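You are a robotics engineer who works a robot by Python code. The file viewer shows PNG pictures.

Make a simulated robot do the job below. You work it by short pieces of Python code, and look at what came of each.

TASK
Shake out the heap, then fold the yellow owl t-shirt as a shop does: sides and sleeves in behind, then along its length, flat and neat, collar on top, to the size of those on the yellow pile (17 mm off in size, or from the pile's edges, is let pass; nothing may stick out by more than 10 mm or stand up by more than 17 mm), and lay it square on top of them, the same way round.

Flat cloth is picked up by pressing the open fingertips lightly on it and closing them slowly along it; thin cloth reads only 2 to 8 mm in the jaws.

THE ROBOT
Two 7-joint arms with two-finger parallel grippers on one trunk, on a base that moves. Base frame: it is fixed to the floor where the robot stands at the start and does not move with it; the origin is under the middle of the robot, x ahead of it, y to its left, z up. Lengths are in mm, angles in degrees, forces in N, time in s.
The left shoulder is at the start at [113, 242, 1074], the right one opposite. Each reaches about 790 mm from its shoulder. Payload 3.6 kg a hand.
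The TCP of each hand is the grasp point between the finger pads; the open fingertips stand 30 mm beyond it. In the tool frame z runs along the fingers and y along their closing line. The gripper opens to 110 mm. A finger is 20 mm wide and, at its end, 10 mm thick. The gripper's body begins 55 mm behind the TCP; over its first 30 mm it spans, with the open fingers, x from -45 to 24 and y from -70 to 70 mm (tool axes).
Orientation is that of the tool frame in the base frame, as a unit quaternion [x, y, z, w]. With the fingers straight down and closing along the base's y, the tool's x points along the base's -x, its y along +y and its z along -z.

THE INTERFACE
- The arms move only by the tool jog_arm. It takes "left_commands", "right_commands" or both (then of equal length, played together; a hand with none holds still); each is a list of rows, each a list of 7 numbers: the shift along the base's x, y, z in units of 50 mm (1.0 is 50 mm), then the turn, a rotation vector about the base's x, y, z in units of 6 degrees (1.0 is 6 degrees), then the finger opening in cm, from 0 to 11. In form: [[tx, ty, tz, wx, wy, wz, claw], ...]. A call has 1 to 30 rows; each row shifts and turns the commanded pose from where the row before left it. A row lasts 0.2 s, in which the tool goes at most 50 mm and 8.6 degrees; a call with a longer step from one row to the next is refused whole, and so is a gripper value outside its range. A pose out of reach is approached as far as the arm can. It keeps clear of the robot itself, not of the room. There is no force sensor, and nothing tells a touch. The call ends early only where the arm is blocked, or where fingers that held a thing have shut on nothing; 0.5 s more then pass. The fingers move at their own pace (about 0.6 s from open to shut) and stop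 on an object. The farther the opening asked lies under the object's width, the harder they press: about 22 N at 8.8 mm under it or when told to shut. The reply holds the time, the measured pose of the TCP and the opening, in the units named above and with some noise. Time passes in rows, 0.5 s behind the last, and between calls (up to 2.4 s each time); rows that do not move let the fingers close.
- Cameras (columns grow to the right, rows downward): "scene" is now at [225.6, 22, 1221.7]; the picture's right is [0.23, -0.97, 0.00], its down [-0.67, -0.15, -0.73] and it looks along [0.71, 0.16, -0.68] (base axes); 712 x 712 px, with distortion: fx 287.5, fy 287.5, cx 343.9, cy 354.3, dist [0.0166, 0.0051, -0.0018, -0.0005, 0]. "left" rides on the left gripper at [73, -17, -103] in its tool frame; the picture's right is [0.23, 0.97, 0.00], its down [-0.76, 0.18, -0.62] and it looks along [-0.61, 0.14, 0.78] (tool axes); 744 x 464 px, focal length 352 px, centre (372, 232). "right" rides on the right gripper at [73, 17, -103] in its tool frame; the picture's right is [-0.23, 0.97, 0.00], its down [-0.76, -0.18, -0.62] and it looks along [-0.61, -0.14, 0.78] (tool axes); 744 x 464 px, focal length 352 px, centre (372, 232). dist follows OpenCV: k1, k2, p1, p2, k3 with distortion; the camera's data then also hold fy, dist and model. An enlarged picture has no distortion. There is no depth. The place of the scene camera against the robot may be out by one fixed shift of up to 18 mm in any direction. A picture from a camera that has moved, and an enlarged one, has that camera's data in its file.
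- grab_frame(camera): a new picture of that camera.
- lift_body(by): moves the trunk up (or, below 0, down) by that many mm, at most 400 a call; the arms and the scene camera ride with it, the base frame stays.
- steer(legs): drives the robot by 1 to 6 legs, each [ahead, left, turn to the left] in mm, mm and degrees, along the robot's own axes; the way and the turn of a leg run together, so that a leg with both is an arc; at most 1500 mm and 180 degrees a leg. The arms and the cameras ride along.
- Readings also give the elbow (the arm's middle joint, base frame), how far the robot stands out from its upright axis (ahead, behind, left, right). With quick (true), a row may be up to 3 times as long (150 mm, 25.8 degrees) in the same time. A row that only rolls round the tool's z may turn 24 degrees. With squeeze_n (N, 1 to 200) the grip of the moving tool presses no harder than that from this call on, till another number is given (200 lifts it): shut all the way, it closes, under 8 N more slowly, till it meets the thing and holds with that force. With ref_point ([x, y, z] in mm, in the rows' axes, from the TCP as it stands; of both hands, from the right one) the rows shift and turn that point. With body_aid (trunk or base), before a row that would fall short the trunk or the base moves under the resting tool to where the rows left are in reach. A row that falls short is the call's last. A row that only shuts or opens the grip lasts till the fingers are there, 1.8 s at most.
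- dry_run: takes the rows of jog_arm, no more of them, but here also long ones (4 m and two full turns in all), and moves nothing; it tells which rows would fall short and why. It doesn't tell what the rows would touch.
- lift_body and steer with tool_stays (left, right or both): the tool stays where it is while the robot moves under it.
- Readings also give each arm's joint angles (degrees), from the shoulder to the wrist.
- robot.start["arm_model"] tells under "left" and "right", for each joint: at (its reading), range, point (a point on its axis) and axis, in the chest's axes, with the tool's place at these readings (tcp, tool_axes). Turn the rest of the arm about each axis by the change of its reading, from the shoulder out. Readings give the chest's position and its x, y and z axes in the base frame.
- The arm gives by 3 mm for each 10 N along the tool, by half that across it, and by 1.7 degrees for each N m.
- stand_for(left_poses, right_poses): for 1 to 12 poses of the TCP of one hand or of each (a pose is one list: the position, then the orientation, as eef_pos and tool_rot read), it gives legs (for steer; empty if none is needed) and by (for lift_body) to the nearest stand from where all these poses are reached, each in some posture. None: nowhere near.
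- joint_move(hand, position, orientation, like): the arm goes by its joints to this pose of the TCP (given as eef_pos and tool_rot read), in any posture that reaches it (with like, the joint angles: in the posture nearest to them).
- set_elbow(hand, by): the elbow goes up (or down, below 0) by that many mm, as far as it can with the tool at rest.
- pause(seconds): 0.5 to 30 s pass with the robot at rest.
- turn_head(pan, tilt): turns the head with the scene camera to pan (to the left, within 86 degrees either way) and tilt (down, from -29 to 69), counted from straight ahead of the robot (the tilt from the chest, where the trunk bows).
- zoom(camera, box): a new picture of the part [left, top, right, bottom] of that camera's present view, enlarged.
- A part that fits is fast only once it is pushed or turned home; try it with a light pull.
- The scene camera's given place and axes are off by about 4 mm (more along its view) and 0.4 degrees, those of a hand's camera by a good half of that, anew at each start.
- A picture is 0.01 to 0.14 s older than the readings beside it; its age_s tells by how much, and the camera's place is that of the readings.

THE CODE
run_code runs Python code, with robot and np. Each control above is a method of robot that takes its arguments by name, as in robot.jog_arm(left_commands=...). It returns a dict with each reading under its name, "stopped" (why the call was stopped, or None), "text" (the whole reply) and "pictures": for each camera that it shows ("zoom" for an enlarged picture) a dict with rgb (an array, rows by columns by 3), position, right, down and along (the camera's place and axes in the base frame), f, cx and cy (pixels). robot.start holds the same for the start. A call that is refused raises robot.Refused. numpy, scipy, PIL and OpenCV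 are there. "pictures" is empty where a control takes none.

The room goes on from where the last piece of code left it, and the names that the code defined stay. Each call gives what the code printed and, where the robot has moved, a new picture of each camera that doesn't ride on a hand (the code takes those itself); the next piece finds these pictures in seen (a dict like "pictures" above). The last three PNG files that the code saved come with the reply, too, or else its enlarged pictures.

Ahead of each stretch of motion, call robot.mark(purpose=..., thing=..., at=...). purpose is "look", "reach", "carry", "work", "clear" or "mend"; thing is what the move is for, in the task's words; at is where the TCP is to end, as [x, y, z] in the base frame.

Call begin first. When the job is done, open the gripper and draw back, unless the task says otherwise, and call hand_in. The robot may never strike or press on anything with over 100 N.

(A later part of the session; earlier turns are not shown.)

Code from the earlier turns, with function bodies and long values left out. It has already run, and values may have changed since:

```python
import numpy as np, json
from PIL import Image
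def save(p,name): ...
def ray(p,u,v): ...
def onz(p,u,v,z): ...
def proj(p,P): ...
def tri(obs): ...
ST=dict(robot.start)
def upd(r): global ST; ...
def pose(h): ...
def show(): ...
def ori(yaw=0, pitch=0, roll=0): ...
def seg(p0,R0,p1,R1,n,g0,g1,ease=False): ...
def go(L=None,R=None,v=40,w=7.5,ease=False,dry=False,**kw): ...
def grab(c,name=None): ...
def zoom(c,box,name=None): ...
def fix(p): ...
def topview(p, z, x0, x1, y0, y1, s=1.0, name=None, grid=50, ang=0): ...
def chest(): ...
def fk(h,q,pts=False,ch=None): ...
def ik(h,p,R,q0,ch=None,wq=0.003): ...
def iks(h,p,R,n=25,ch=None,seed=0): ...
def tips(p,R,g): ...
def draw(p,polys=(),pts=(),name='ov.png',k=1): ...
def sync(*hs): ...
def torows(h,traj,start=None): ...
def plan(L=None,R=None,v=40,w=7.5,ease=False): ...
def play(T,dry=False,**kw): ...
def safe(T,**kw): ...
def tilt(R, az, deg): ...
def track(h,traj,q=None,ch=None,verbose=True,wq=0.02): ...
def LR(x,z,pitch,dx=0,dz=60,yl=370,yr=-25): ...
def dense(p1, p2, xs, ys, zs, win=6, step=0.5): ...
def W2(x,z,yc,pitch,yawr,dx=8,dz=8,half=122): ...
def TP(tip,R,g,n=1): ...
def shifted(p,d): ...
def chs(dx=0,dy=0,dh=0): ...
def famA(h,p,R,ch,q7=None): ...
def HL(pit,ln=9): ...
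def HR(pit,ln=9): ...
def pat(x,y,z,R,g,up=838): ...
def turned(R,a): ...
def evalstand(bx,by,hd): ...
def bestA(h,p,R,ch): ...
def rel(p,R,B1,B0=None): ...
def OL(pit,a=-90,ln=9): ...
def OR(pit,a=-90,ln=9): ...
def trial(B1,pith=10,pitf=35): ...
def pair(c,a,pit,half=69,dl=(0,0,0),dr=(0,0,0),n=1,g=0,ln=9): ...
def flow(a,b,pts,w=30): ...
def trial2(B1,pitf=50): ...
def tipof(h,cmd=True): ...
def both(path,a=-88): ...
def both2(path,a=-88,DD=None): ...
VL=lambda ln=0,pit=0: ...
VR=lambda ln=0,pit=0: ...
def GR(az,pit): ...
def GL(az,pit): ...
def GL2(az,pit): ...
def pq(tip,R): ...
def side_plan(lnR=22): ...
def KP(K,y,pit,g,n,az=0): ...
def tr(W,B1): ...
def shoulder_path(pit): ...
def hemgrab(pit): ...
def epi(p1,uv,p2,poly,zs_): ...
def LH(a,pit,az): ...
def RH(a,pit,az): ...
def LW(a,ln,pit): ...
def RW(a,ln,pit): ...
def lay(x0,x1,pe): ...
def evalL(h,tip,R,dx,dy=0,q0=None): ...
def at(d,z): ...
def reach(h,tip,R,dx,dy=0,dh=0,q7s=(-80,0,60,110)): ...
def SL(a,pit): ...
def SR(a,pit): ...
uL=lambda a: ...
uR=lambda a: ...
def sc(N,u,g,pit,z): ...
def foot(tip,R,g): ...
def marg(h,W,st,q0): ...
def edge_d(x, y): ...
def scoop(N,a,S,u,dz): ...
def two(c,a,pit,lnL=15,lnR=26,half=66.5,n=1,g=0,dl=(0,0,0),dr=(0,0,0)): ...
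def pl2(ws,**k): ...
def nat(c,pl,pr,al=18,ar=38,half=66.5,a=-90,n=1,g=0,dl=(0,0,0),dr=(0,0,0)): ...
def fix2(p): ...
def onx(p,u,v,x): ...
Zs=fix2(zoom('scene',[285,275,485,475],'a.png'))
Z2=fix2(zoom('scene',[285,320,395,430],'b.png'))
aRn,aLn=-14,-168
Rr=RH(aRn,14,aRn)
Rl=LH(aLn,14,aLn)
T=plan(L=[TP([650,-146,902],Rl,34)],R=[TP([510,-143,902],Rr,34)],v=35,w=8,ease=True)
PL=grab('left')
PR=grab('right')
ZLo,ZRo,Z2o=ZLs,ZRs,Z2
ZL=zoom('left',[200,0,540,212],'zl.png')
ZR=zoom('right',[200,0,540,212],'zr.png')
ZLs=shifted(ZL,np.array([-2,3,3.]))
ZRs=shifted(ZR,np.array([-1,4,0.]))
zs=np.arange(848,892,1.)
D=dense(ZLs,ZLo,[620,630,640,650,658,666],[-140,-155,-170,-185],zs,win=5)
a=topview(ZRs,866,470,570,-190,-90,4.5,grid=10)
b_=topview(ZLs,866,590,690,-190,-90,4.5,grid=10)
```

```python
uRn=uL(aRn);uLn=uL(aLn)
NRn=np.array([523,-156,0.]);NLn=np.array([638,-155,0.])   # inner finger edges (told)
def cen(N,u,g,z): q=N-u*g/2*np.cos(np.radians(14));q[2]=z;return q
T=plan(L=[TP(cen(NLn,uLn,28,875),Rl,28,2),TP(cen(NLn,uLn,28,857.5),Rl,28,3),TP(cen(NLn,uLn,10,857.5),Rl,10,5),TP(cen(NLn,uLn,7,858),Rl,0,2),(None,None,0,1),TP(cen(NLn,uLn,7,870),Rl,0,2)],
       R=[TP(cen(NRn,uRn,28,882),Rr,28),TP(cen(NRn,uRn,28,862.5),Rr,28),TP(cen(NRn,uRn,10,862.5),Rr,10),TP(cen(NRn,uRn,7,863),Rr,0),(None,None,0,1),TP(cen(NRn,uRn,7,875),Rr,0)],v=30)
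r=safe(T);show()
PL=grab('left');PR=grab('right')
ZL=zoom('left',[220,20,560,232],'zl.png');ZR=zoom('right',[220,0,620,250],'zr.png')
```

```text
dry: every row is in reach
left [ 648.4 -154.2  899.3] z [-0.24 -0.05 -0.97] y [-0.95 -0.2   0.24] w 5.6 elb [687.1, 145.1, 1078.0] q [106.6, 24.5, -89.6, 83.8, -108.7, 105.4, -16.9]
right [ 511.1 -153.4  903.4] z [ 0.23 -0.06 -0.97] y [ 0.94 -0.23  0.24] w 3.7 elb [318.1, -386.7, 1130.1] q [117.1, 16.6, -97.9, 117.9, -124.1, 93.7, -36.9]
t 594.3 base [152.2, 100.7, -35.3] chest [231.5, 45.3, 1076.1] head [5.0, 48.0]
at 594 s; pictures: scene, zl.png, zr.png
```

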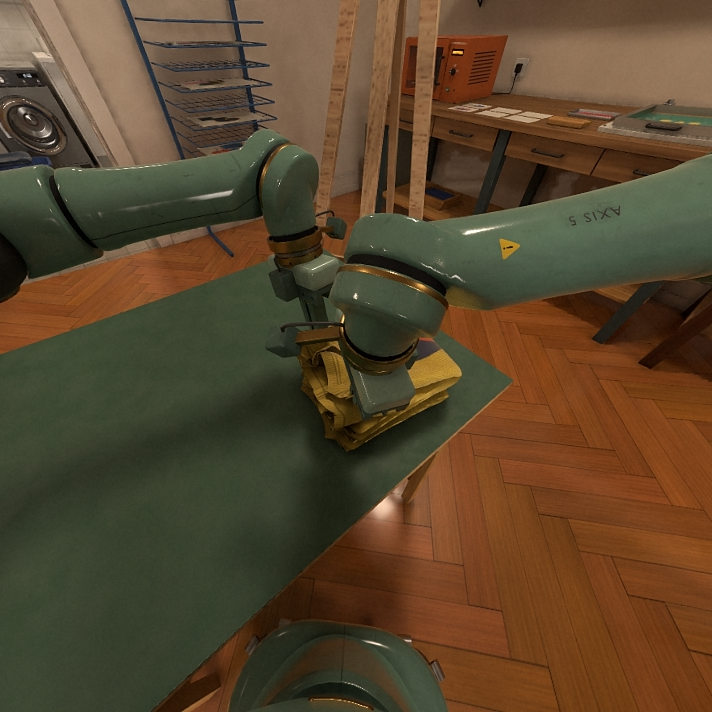

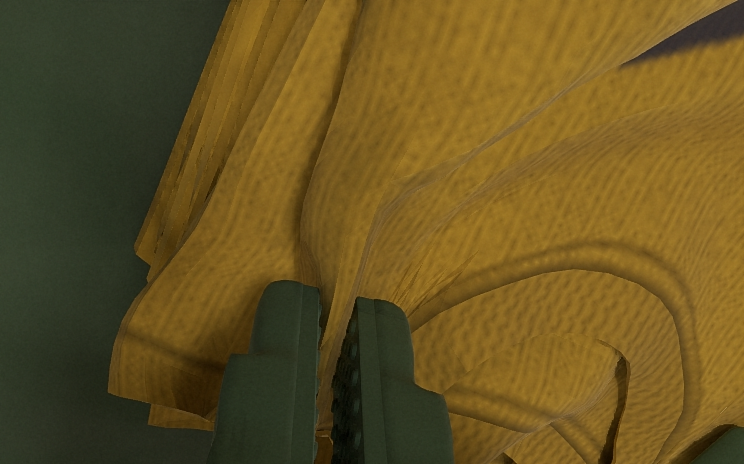

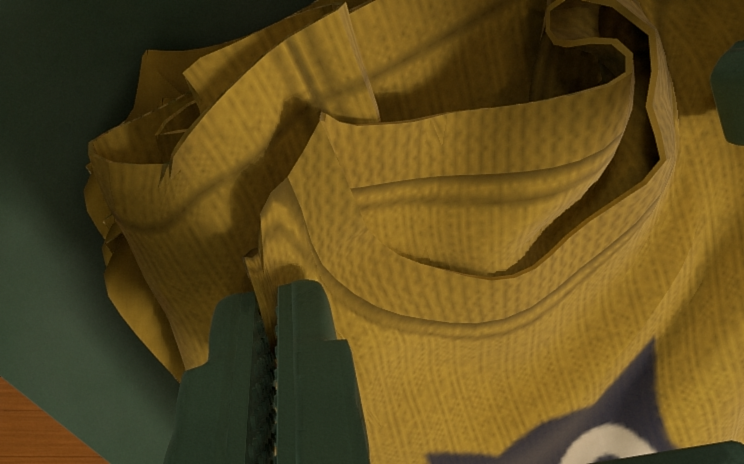

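```python
robot.mark(purpose='work',thing='shoulders of the folded t-shirt: spread flat',at=[484,-146,895])
pl,pr=tipof('left'),tipof('right');print(pl,pr)
Rr2=RH(-4,24,-4);Rl2=LH(-176,24,-176)
T=plan(L=[TP(pl+[7,6,0],Rl2,0,7)],R=[TP(pr+[-22,7,-2],Rr2,0)],v=30)
r=safe(T);show()
PL=grab('left');PR=grab('right')
Image.fromarray(np.vstack([PL['rgb'],PR['rgb']])).save('hands.png')
ZL=zoom('left',[220,0,680,288],'zl.png');ZR=zoom('right',[240,0,700,288],'zr.png')
```

```text
[ 641.32182353 -154.29392461  870.        ] [ 519.70484171 -155.17842477  875.        ]
dry: every row is in reach
left [ 660.2 -148.9  897.7] z [-0.4  -0.03 -0.92] y [-0.91 -0.07  0.4 ] w 5.6 elb [686.0, 142.0, 1071.9] q [105.4, 23.9, -89.9, 74.6, -101.6, 109.6, -35.1]
right [ 483.9 -146.5  899.7] z [ 0.4  -0.03 -0.92] y [ 0.91 -0.06  0.4 ] w 3.4 elb [299.0, -403.9, 1129.0] q [117.3, 21.2, -99.9, 131.5, -135.4, 88.8, -32.8]
t 596.1 base [152.2, 100.7, -35.3] chest [231.7, 45.3, 1076.1] head [5.0, 48.0]
at 597 s; pictures: scene, hands.png, zl.png, zr.png
```

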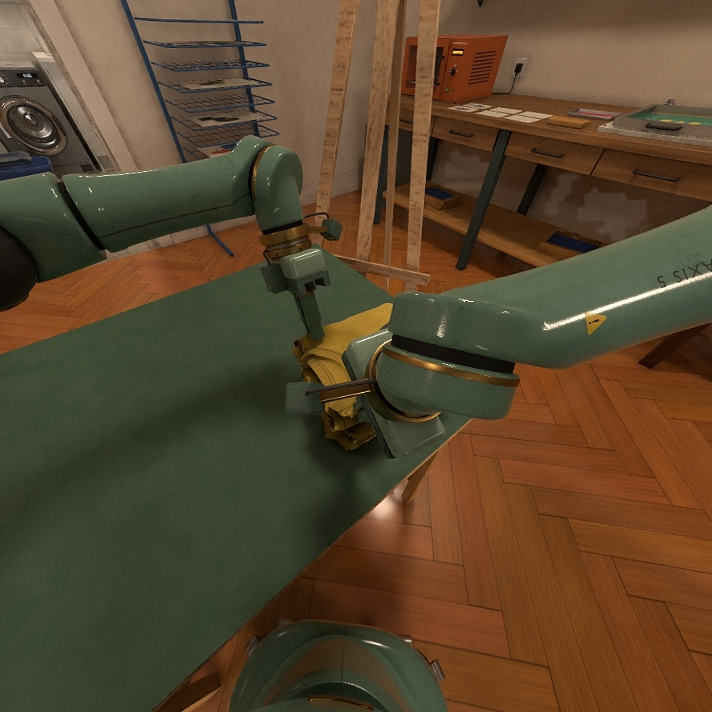

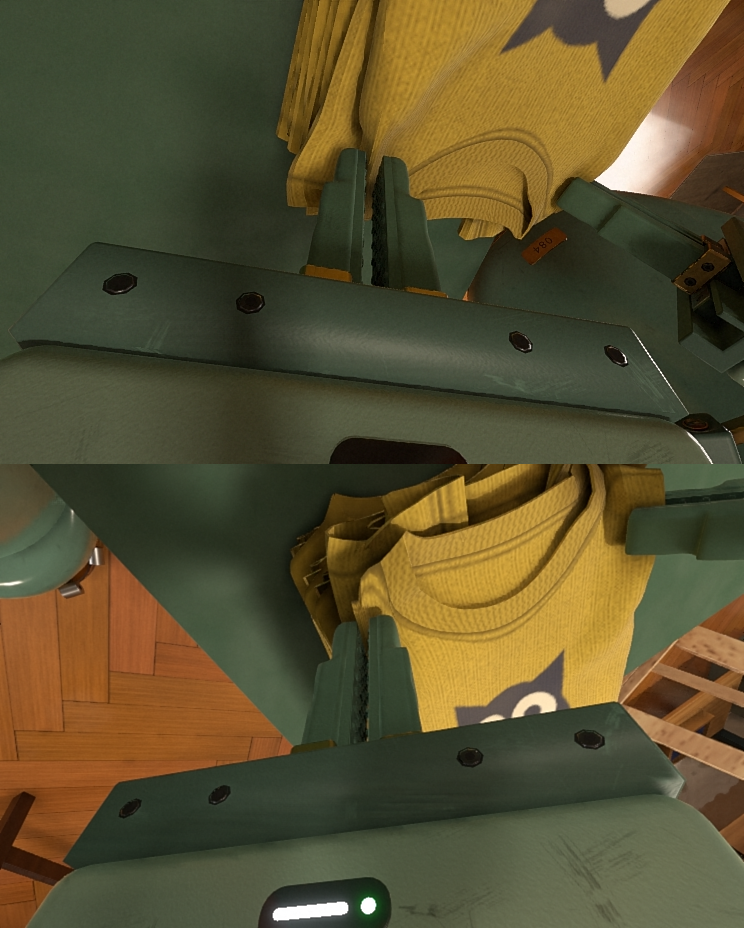

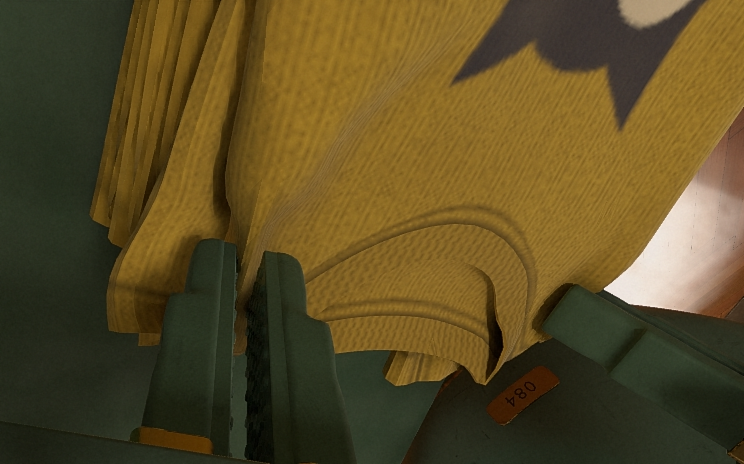

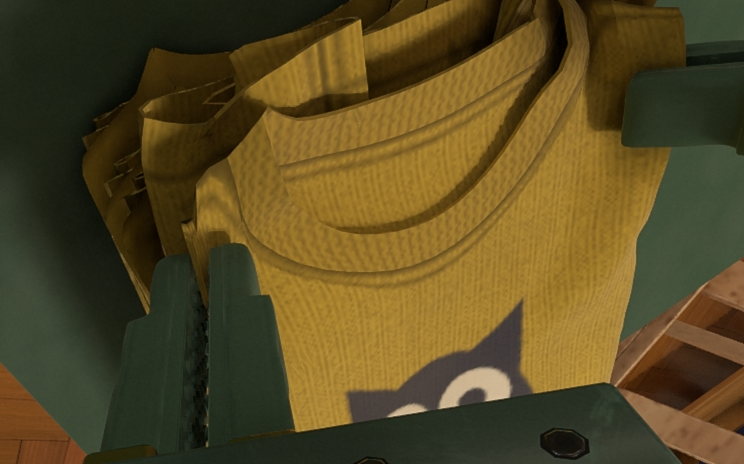

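```python
ZLs=shifted(ZL,np.array([-2,3,3.]));ZRs=shifted(ZR,np.array([-1,4,0.]))
for n,a,b_ in[('near tip',(485,385),(266,109)),('far ear',(451,83),(522,297)),('near ear',(620,130),(347,391)),('H flap corner',(397,386),(360,18))]:
    print(n,tri([(ZLs,*a),(ZRs,*b_)]))
Z2=fix2(zoom('scene',[285,295,415,425],'b.png'))
a=topview(ZRs,870,470,690,-260,-80,3,grid=20);b_=topview(ZLs,870,470,690,-260,-80,3,grid=20)
Image.fromarray(np.hstack([a,b_])).save('t2.png')
ZR2=zoom('right',[420,0,680,162],'zr.png')
```

```text
near tip (array([ 519.8, -106.9,  877. ]), [0.5, 0.5])
far ear (array([ 604.1, -206.5,  871.3]), [1.8, 1.8])
near ear (array([ 528.9, -206.9,  870.1]), [0.8, 0.8])
H flap corner (array([554.9, -99.5, 865.7]), [1.5, 1.5])
at 597 s; pictures: b.png, t2.png, zr.png
```

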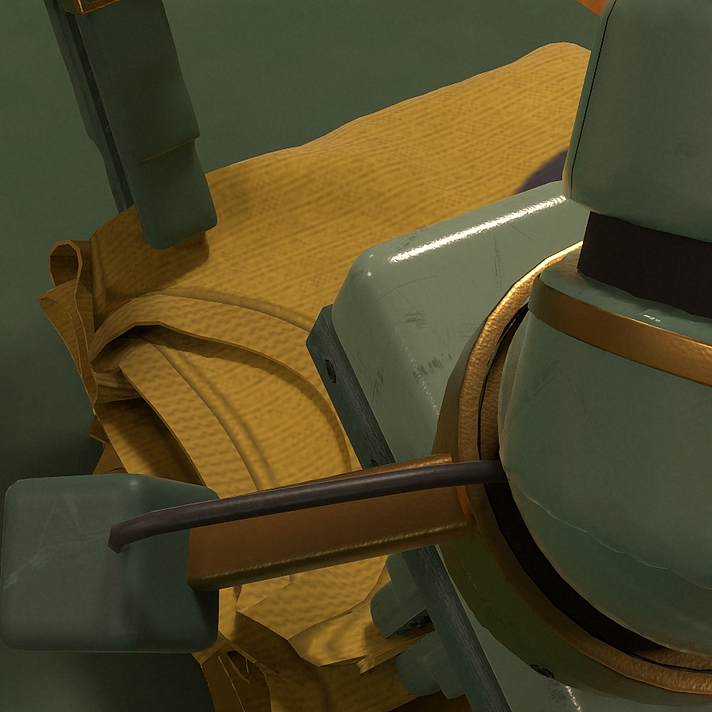

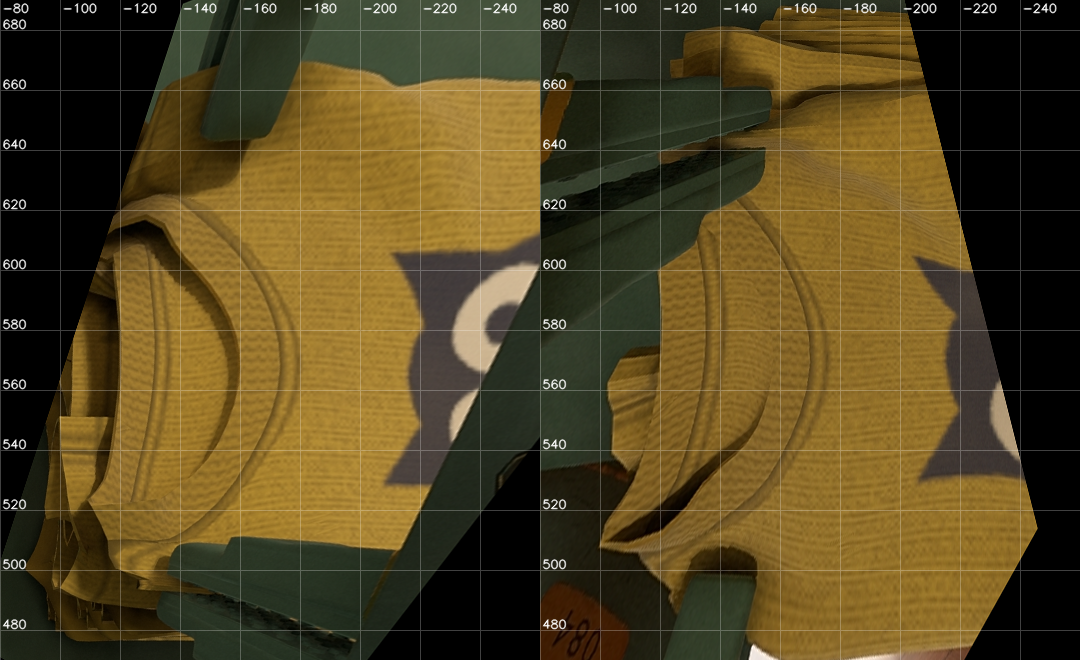

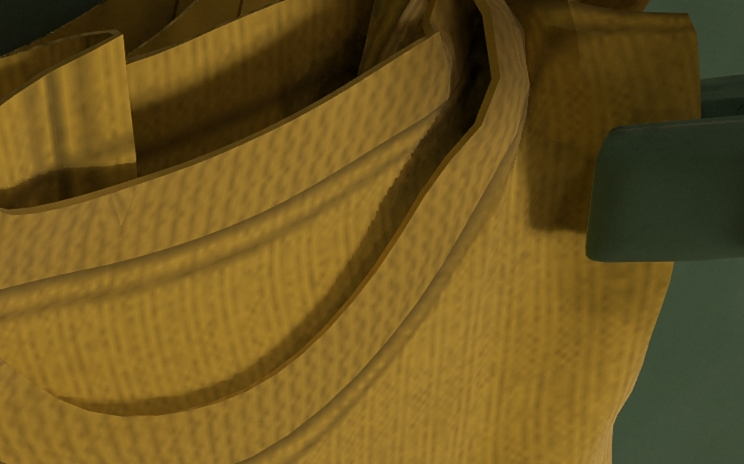

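```python
Z2a=Z2;ZRa=ZRs
pl,pr=tipof('left'),tipof('right')
T=plan(L=[TP(pl+[4,7,6],Rl2,0,3),TP(pl+[5,15,2],Rl2,0,4)],R=[TP(pr+[1,6,6],Rr2,0),TP(pr+[1,13,2],Rr2,0)],v=30)
r=safe(T);show()
ZL=zoom('left',[220,0,680,288],'zl.png');ZR=zoom('right',[240,0,700,288],'zr.png')
ZLs=shifted(ZL,np.array([-2,3,3.]));ZRs=shifted(ZR,np.array([-1,4,0.]))
Z2=fix2(zoom('scene',[285,295,415,425],'b.png'))
```

```text
dry: every row is in reach
left [ 664.8 -133.3  899.6] z [-0.4  -0.03 -0.91] y [-0.91 -0.07  0.4 ] w 5.9 elb [690.0, 158.0, 1073.1] q [105.6, 26.9, -89.9, 77.4, -101.4, 109.8, -35.4]
right [ 485.2 -133.7  901.7] z [ 0.4  -0.03 -0.92] y [ 0.91 -0.06  0.4 ] w 3.4 elb [309.0, -394.1, 1131.1] q [117.5, 18.6, -99.2, 130.9, -135.3, 89.8, -31.4]
t 598.3 base [152.2, 100.7, -35.3] chest [231.6, 45.3, 1076.1] head [5.0, 48.0]
at 598 s; pictures: scene, zl.png, zr.png, b.png
```

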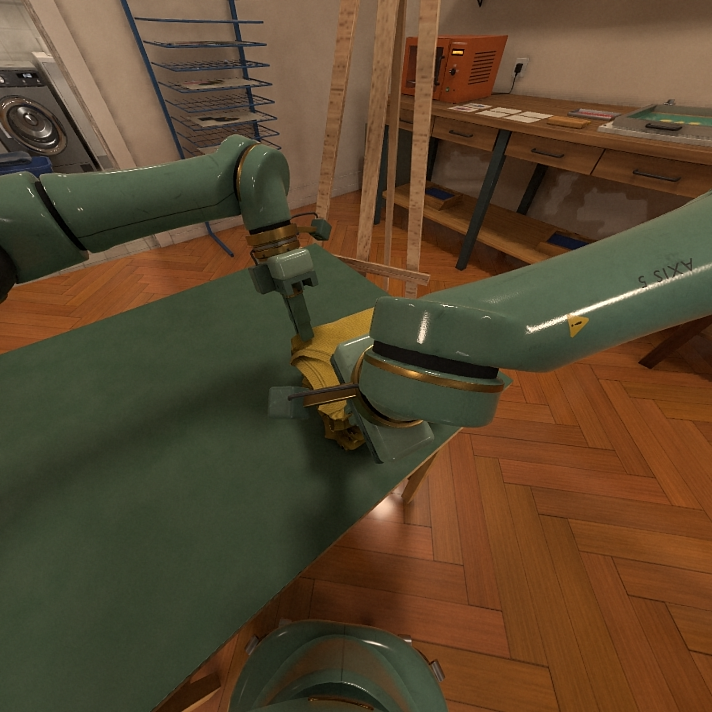

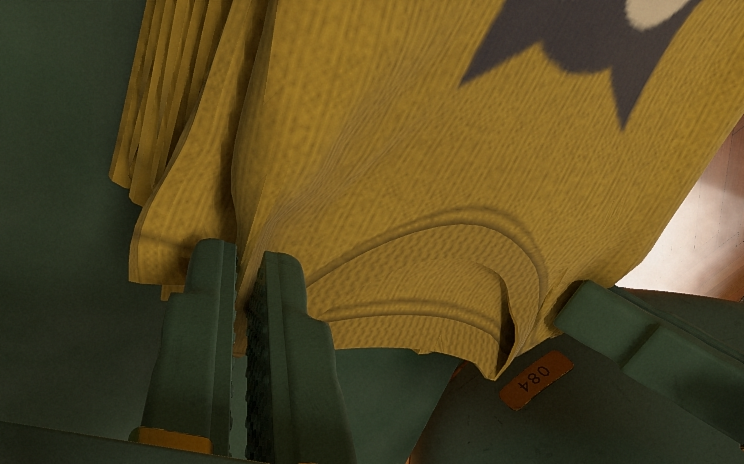

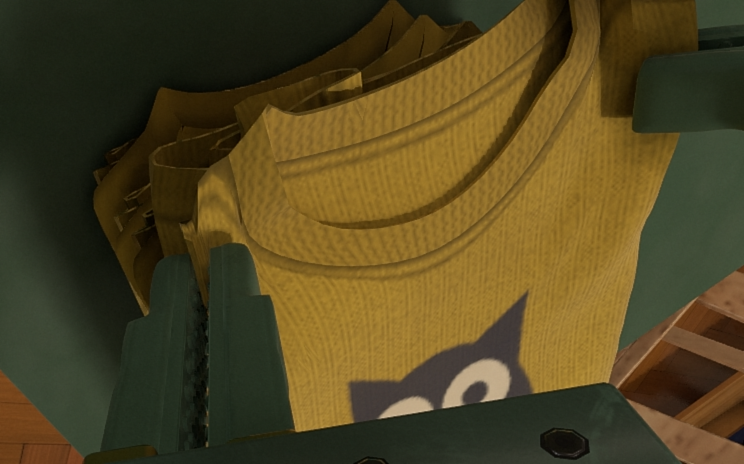

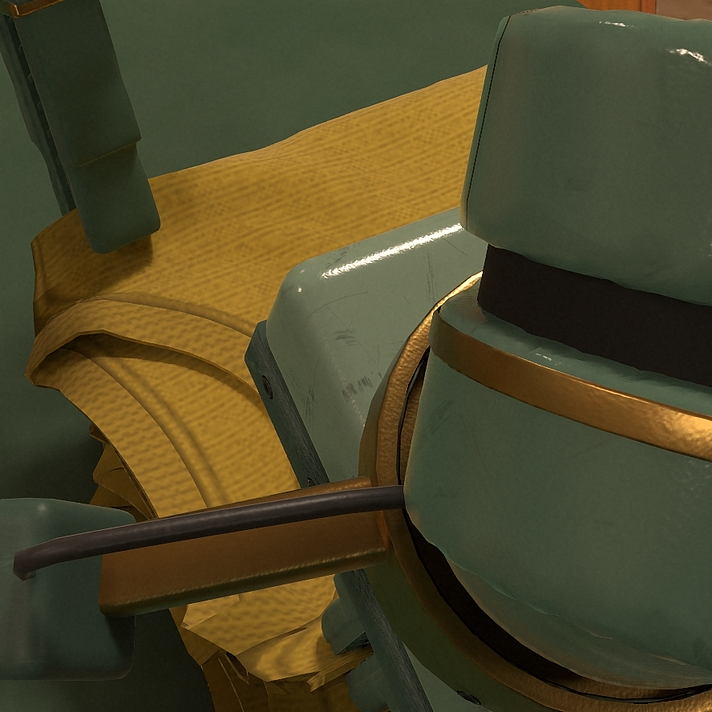

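```python
robot.mark(purpose='clear',thing='shoulders of the folded t-shirt',at=[500,-290,950])
pl,pr=tipof('left'),tipof('right');print(pl,pr)
L0=np.array([652,pl[1],861.]);R0=np.array([500,pr[1],865.])
Lw=[TP(L0,Rl2,0,2),TP(L0+[3,0,0],Rl2,16,2),TP(L0+[12,0,6],Rl2,18,2),TP(L0+[16,-3,30],LH(-172,16,-172),22,2),TP([655,-270,925],OL(-4,-100,12),36,3)]
Rw=[TP(R0,Rr2,0),TP(R0+[-3,0,0],Rr2,14),TP(R0+[-12,0,6],RH(-4,21,-4),16),TP(R0+[-16,-3,30],RH(-10,14,-10),22),TP([495,-295,925],OR(0,-80,12),36)]
T=plan(L=Lw,R=Rw,v=35,w=8);r=safe(T);show()
PL=grab('left');PR=grab('right')
Image.fromarray(np.vstack([PL['rgb'],PR['rgb']])).save('hands.png')
Zs=fix2(zoom('scene',[285,275,485,475],'a.png'))
topview(Zs,866,450,700,-350,-70,3,'top.png',grid=20)
```

```text
[ 653.32182353 -133.29392461  872.        ] [ 498.70484171 -135.17842477  875.        ]
dry: every row is in reach
left [ 661.3 -270.7  954.4] z [-0.22 -0.03 -0.97] y [-0.17 -0.98  0.07] w 36.9 elb [597.0, 3.9, 1112.0] q [113.2, -6.6, -92.5, 32.2, -110.3, 118.9, 25.1]
right [ 486.5 -296.   954.4] z [ 0.21  0.04 -0.98] y [ 0.17 -0.98  0.  ] w 34.4 elb [204.1, -458.0, 1112.1] q [114.3, 41.5, -87.6, 114.6, -117.5, 101.1, -3.0]
t 602.5 base [152.2, 100.7, -35.3] chest [231.3, 45.1, 1076.1] head [5.0, 48.0]
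at 603 s; pictures: scene, hands.png, a.png, top.png
```

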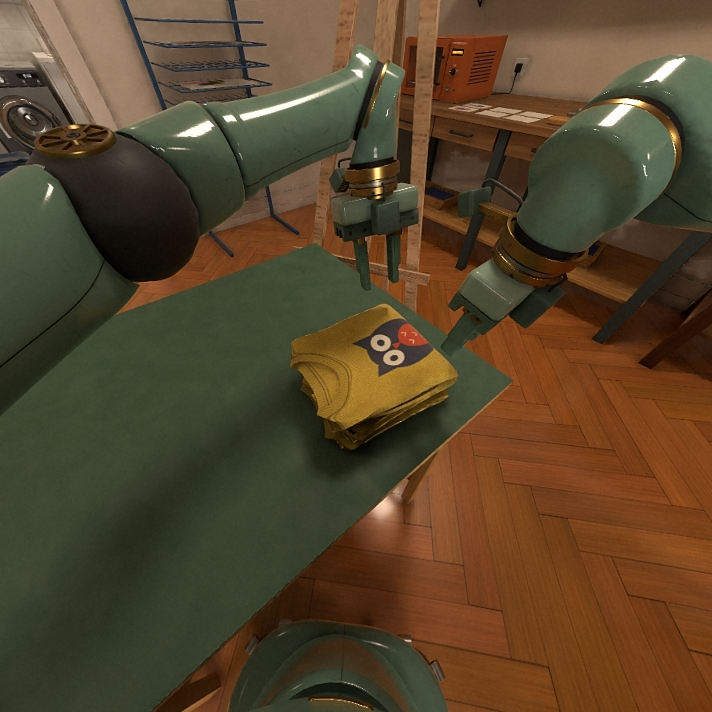

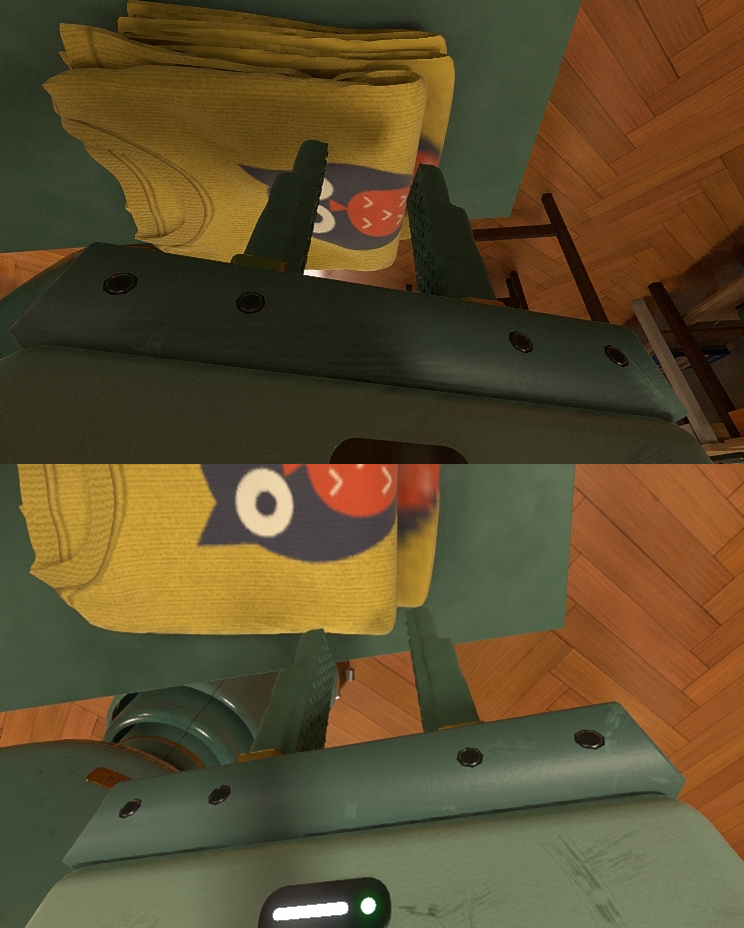

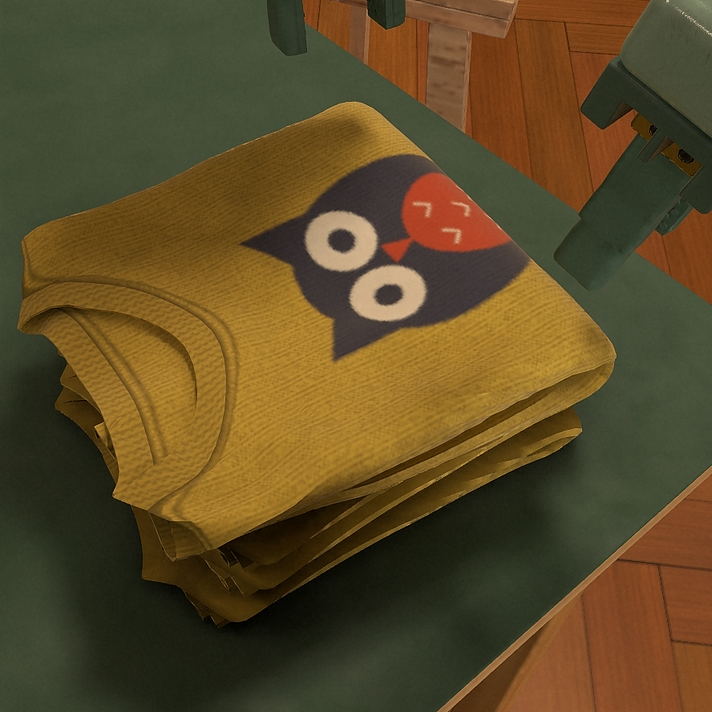

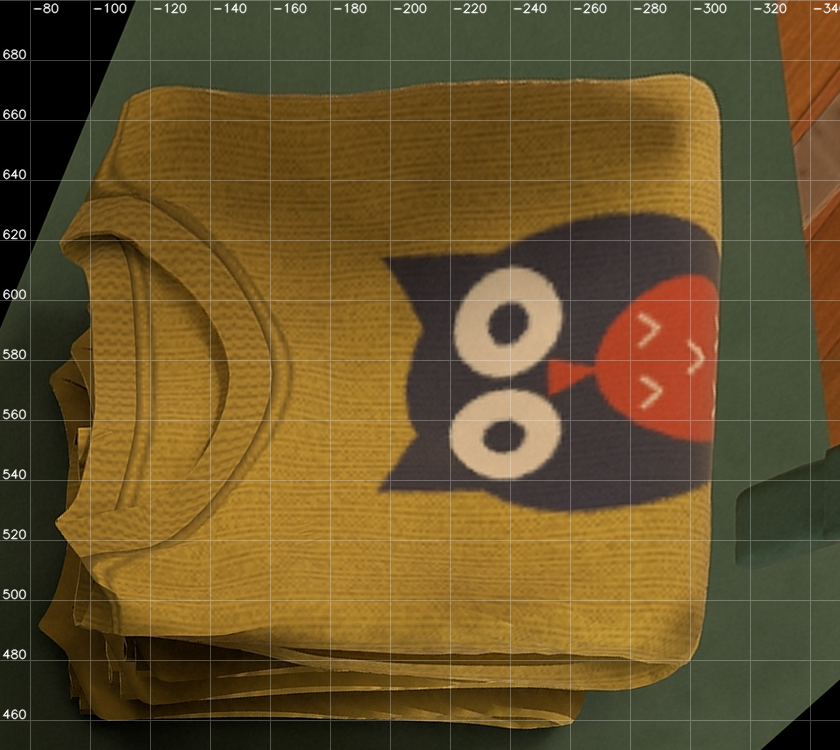

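```python
ZL=zoom('left',[30,0,480,281],'zl.png');ZR=zoom('right',[10,0,460,200],'zr.png')
ZLs=shifted(ZL,np.array([-2,3,3.]));ZRs=shifted(ZR,np.array([-1,4,0.]))
a=topview(ZRs,855,460,600,-350,-70,3,grid=10);b_=topview(ZLs,855,560,700,-350,-70,3,grid=10)
Image.fromarray(np.vstack([b_,a])).save('t2.png')
print(np.round(ZLs['position']),np.round(ZRs['position']))
```

```text
[ 755. -262. 1042.] [ 538. -300. 1070.]
at 603 s; pictures: zl.png, zr.png, t2.png
```

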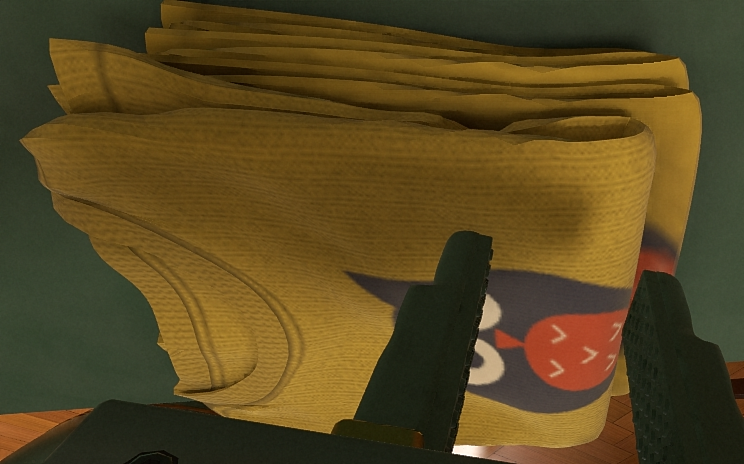

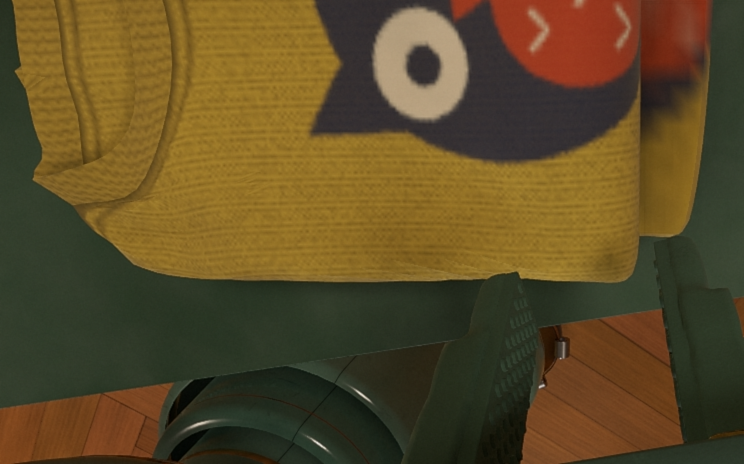

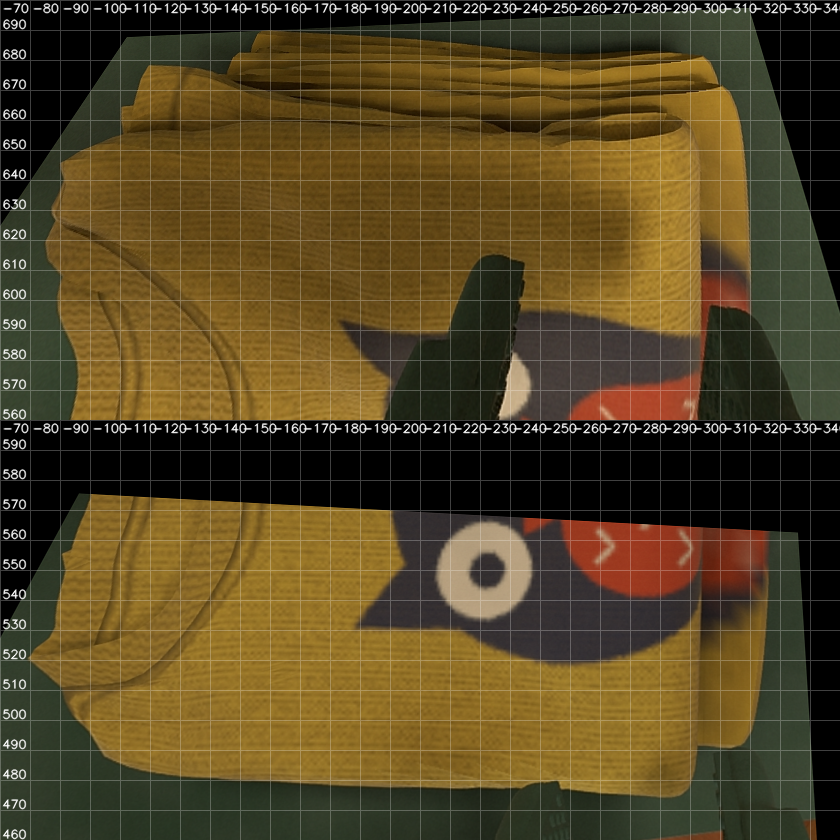

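```python
print('L/R')
for n,a,b_ in[('near tip',(174,394),(33,179)),('beak base',(495,348),(452,22)),('chev near',(553,377),(537,50))]:
    print(n,tri([(ZLs,*a),(ZRs,*b_)]))
print('R/scene')
for n,a,b_ in[('near tip',(33,179),(112,496)),('near ear',(310,133),(335,361)),('near pupil',(423,65),(388,293)),('near fold corner',(628,278),(614,356)),('near sh corner',(135,265),(207,548)),('chev',(547,30),(459,232))]:
    print(n,tri([(ZRs,*a),(Zs,*b_)]))
print('L/scene')
for n,a,b_ in[('far ear',(342,271),(240,243)),('far tip',(52,195),(19,326)),('far sh',(20,140),(22,240)),('far fold corner',(648,130),(358,101)),('chev far',(563,335),(430,205))]:
    print(n,tri([(ZLs,*a),(Zs,*b_)]))
print('H far hem corner',tri([(ZLs,50,40),(shifted(ZLo,np.zeros(3)),160,92)]),[onz(ZLs,50,40,z).round(0).tolist() for z in(850,856,862)])
print('pile far fold corner',[onz(ZLs,697,95,z).round(0).tolist() for z in(833,840)],'pile near fold corner',[onz(ZRs,688,233,z).round(0).tolist() for z in(833,840)])
D=dense(ZRs,Zs,[495,515,535,555],[-130,-160,-190,-220,-250,-280],np.arange(850,892,1.),win=8);print(D[:,:,1]);print(D[:,:,0].round(2))
D=dense(ZLs,Zs,[585,605,625,645],[-130,-160,-190,-220,-250,-280],np.arange(850,892,1.),win=8);print(D[:,:,1]);print(D[:,:,0].round(2))
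```

```text
L/R
near tip (array([521.3, -88.3, 865. ]), [1.2, 1.2])
beak base (array([ 560.1, -245.7,  865.9]), [1.2, 1.2])
chev near (array([ 550.8, -272.1,  874.6]), [1.2, 1.2])
R/scene
near tip (array([523.4, -89.2, 866.1]), [2.3, 2.3])
near ear (array([ 532.8, -195.4,  869.4]), [1.2, 1.2])
near pupil (array([ 550.6, -236.3,  870.4]), [1.8, 1.8])
near fold corner (array([ 479.1, -298.2,  866.7]), [0.1, 0.1])
near sh corner (array([ 490.2, -110.2,  861.5]), [1.5, 1.5])
chev (array([ 556.3, -277. ,  882.6]), [1.3, 1.3])
L/scene
far ear (array([ 608.4, -192.3,  874. ]), [1.9, 1.9])
far tip (array([626.7, -92. , 858.3]), [0.9, 0.9])
far sh (array([ 657.5, -109.7,  875.4]), [0.4, 0.4])
far fold corner (array([ 665.6, -297.9,  872.2]), [2.6, 2.6])
chev far (array([ 580.6, -276.1,  878.7]), [2.7, 2.7])
H far hem corner (array([ 671.4, -115.5,  852.2]), [4.6, 4.6]) [[676.0, -116.0, 850.0], [678.0, -120.0, 856.0], [680.0, -125.0, 862.0]]
pile far fold corner [[660.0, -319.0, 833.0], [663.0, -317.0, 840.0]] pile near fold corner [[487.0, -322.0, 833.0], [488.0, -322.0, 840.0]]
[[868. 877. 869. 867. 864. 856.]
 [859. 875. 877. 865. 878. 886.]
 [861. 861. 862. 871. 855. 885.]
 [862. 866. 872. 850. 874. 862.]]
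[[0.25 0.33 0.38 0.48 0.37 0.34]
 [0.04 0.25 0.25 0.35 0.48 0.49]
 [0.47 0.41 0.34 0.26 0.08 0.79]
 [0.26 0.4  0.43 0.15 0.67 0.12]]
[[862. 867. 863. 876. 885. 891.]
 [861. 872. 874. 876. 875. 882.]
 [883. 864. 858. 869. 857. 851.]
 [866. 859. 878. 883. 870. 856.]]
[[0.46 0.23 0.14 0.22 0.19 0.12]
 [0.17 0.28 0.39 0.26 0.14 0.41]
 [0.2  0.29 0.15 0.16 0.23 0.3 ]
 [0.2  0.33 0.15 0.19 0.31 0.25]]
at 603 s; pictures: none, as the robot has not moved
```

```python
robot.mark(purpose='reach',thing='fold of the yellow owl t-shirt',at=[570,-312,884])
Rf=OR(30,-90,0)
def cf(g,z,yin=-280,x=570): return np.array([x,yin-g/2*np.cos(np.radians(30)),z])
T=plan(L=[TP([690,-130,915],OL(0,-90,8),20)],R=[TP(cf(40,905),Rf,40)],v=35,w=8,ease=True)
r=safe(T);show()
PL=grab('left');PR=grab('right')
Image.fromarray(np.vstack([PL['rgb'],PR['rgb']])).save('hands.png')
ZR=zoom('right',[120,0,520,250]);draw(ZR,foot(cf(40,858),Rf,40),[],'zr.png')
ZL=zoom('left',[220,0,560,212],'zl.png')
```

```text
dry: every row is in reach
left [ 693.6 -130.6  945.2] z [-0.14 -0.   -0.99] y [ 0. -1.  0.] w 19.2 elb [688.0, 156.9, 1104.9] q [112.0, 26.5, -88.7, 80.6, -115.8, 116.6, 51.5]
right [ 567.8 -311.2  931.3] z [-0.    0.5  -0.86] y [ 0.01 -0.86 -0.5 ] w 40.3 elb [280.0, -423.8, 1075.0] q [105.6, 26.7, -85.5, 71.4, -96.3, 108.4, -24.6]
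t 604.3 base [152.2, 100.7, -35.3] chest [231.6, 45.3, 1075.9] head [5.0, 48.0]
at 604 s; pictures: scene, hands.png, zr.png, zl.png
```

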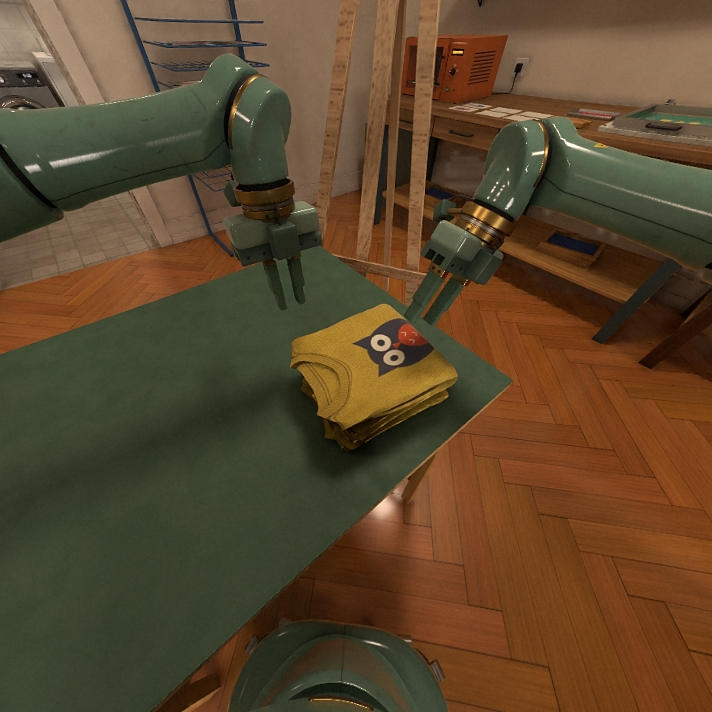

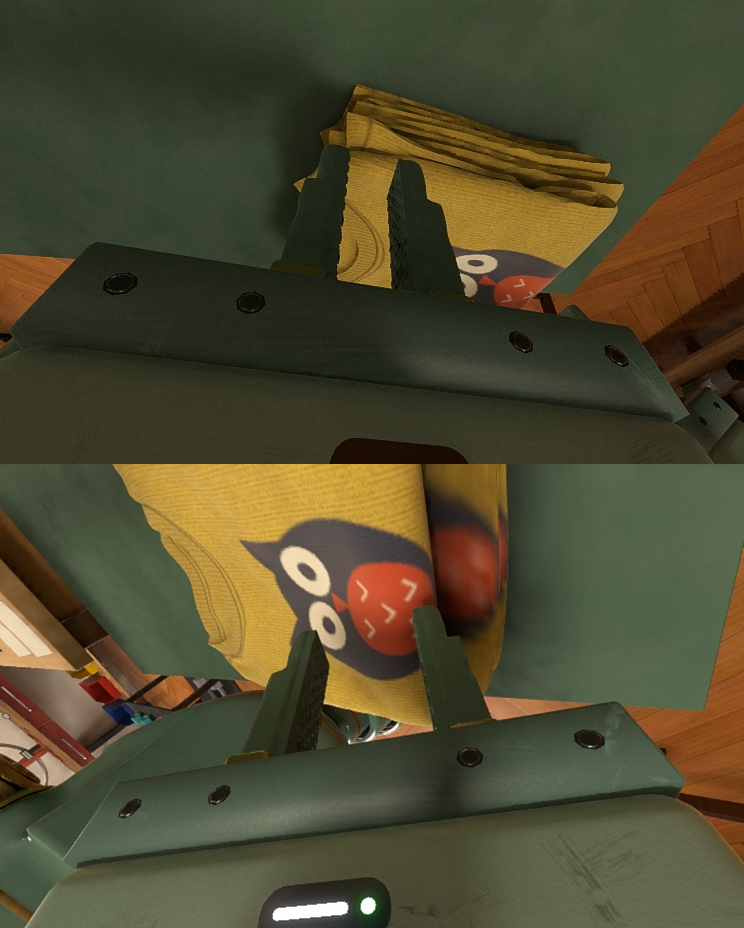

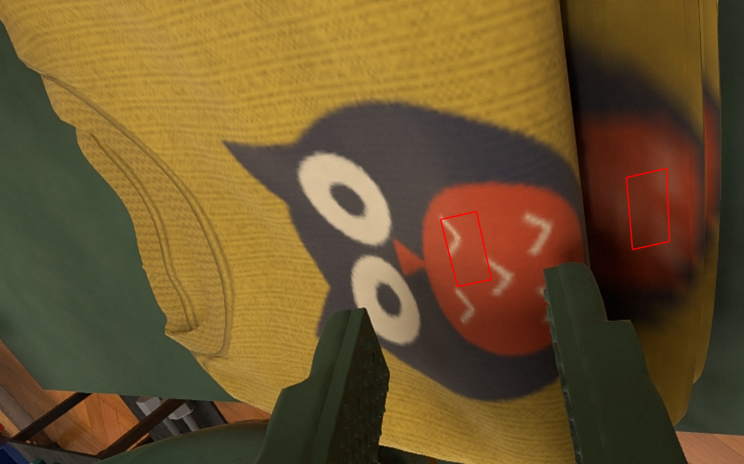

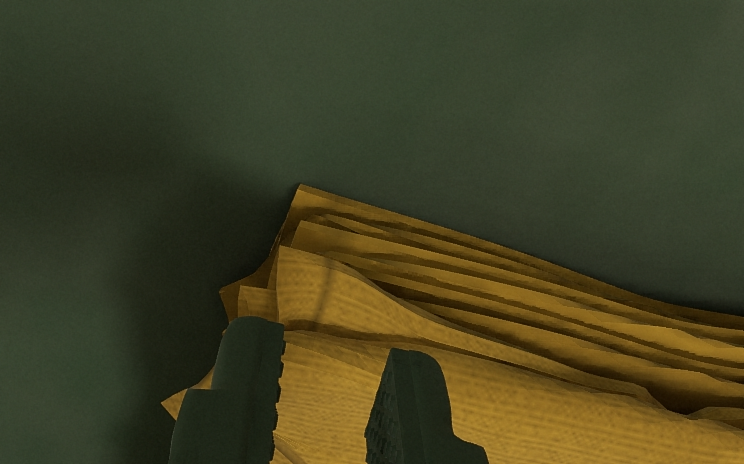

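```python
ZRn=shifted(ZR,np.array([-1,4,0.]))
for n,a,b_ in[('chev near',(473,308),(547,30)),('chev2 near',(545,290),(630,25))]:
    print(n,tri([(ZRn,*a),(ZRs,*b_)]))
print('chev far',tri([(ZRn,460,238),(ZLs,563,335)]),'chev mid',tri([(ZRn,512,279),(ZLs,596,355)]),'chev far2',tri([(ZRn,549,225),(ZLs,622,326)]))
def ncc(p1,p2,x0,x1,y0,y1,zs):
    out=[]
    for z in zs:
        a=topview(p1,z,x0,x1,y0,y1,2,grid=0).astype(float);c=topview(p2,z,x0,x1,y0,y1,2,grid=0).astype(float)
        f=lambda m:(m[...,0]/(m.sum(2)+1),m[...,1]/(m.sum(2)+1))
        s=0
        for u,v in zip(f(a),f(c)):
            u=u-u.mean();v=v-v.mean();s+=(u*v).sum()/np.sqrt((u*u).sum()*(v*v).sum())
        out.append(round(s/2,3))
    return dict(zip(zs,out))
print(ncc(ZRn,ZRs,522,560,-320,-310,list(range(834,860,2))))
print(ncc(ZRn,ZLs,595,630,-318,-310,list(range(834,860,2))))
```

```text
chev near (array([ 556. , -276.8,  880. ]), [0.9, 0.9])
chev2 near (array([ 557.9, -298.5,  874. ]), [3.1, 3.1])
chev far (array([ 575. , -273.6,  873.1]), [1.3, 1.3]) chev mid (array([ 564.7, -288.5,  875. ]), [1.5, 1.5]) chev far2 (array([ 577. , -298.7,  869.1]), [1.5, 1.5])
{834: np.float64(0.644), 836: np.float64(0.744), 838: np.float64(0.839), 840: np.float64(0.917), 842: np.float64(0.963), 844: np.float64(0.966), 846: np.float64(0.93), 848: np.float64(0.866), 850: np.float64(0.799), 852: np.float64(0.749), 854: np.float64(0.717), 856: np.float64(0.702), 858: np.float64(0.691)}
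{834: np.float64(-0.453), 836: np.float64(-0.471), 838: np.float64(-0.48), 840: np.float64(-0.473), 842: np.float64(-0.443), 844: np.float64(-0.419), 846: np.float64(-0.407), 848: np.float64(-0.402), 850: np.float64(-0.399), 852: np.float64(-0.407), 854: np.float64(-0.422), 856: np.float64(-0.432), 858: np.float64(-0.427)}
at 604 s; pictures: none, as the robot has not moved
```

```python
T=plan(R=[TP(cf(40,880),Rf,40,2),TP(cf(40,861),Rf,40,3),TP(cf(27,858.5),Rf,27,3),TP(cf(14,857),Rf,14,3),TP(cf(10,857),Rf,0,2),(None,None,0,2)],v=30)
r=safe(T);show()
ZR=zoom('right',[120,0,520,250],'zr0.png')
if ST['right_width']>3:
    robot.mark(purpose='carry',thing='yellow owl t-shirt: square on the pile',at=[573,-320,886])
    pr=tipof('right');Rf2=OR(40,-90,0)
    T=plan(R=[TP(pr+[0,-2,9],OR(35,-90,0),0,2),TP(pr+[4,-20,8],Rf2,0,6)],v=30)
    r=safe(T);show()
PL=grab('left');PR=grab('right')
Image.fromarray(np.vstack([PL['rgb'],PR['rgb']])).save('hands.png')
Zs2=fix2(zoom('scene',[285,275,485,475],'a.png'))
```

```text
dry: every row is in reach
right off target by [-2.3  0.4  1.2]
left [ 693.5 -130.6  945.1] z [-0.14 -0.   -0.99] y [ 0. -1.  0.] w 19.2 elb [688.0, 156.9, 1104.9] q [112.0, 26.5, -88.7, 80.5, -115.8, 116.6, 51.4]
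right [ 567.7 -298.9  884.2] z [-0.01  0.5  -0.86] y [-0.   -0.86 -0.5 ] w 4.7 elb [279.9, -422.9, 1048.2] q [100.4, 26.3, -85.8, 73.3, -97.3, 102.8, -21.7]
t 607.7 base [152.2, 100.7, -35.3] chest [231.4, 45.4, 1075.9] head [5.0, 48.0]
dry: every row is in reach
left [ 693.6 -130.7  945. ] z [-0.14 -0.   -0.99] y [ 0. -1.  0.] w 19.2 elb [688.0, 156.9, 1104.9] q [112.0, 26.5, -88.7, 80.5, -115.8, 116.6, 51.4]
right [ 572.6 -322.3  888.1] z [-0.    0.65 -0.76] y [-0.   -0.76 -0.65] w 4.3 elb [284.1, -419.9, 1040.2] q [98.7, 25.4, -84.5, 61.7, -91.1, 108.5, -34.5]
t 609.7 base [152.2, 100.7, -35.3] chest [231.6, 45.3, 1075.9] head [5.0, 48.0]
at 610 s; pictures: scene, zr0.png, hands.png, a.png
```

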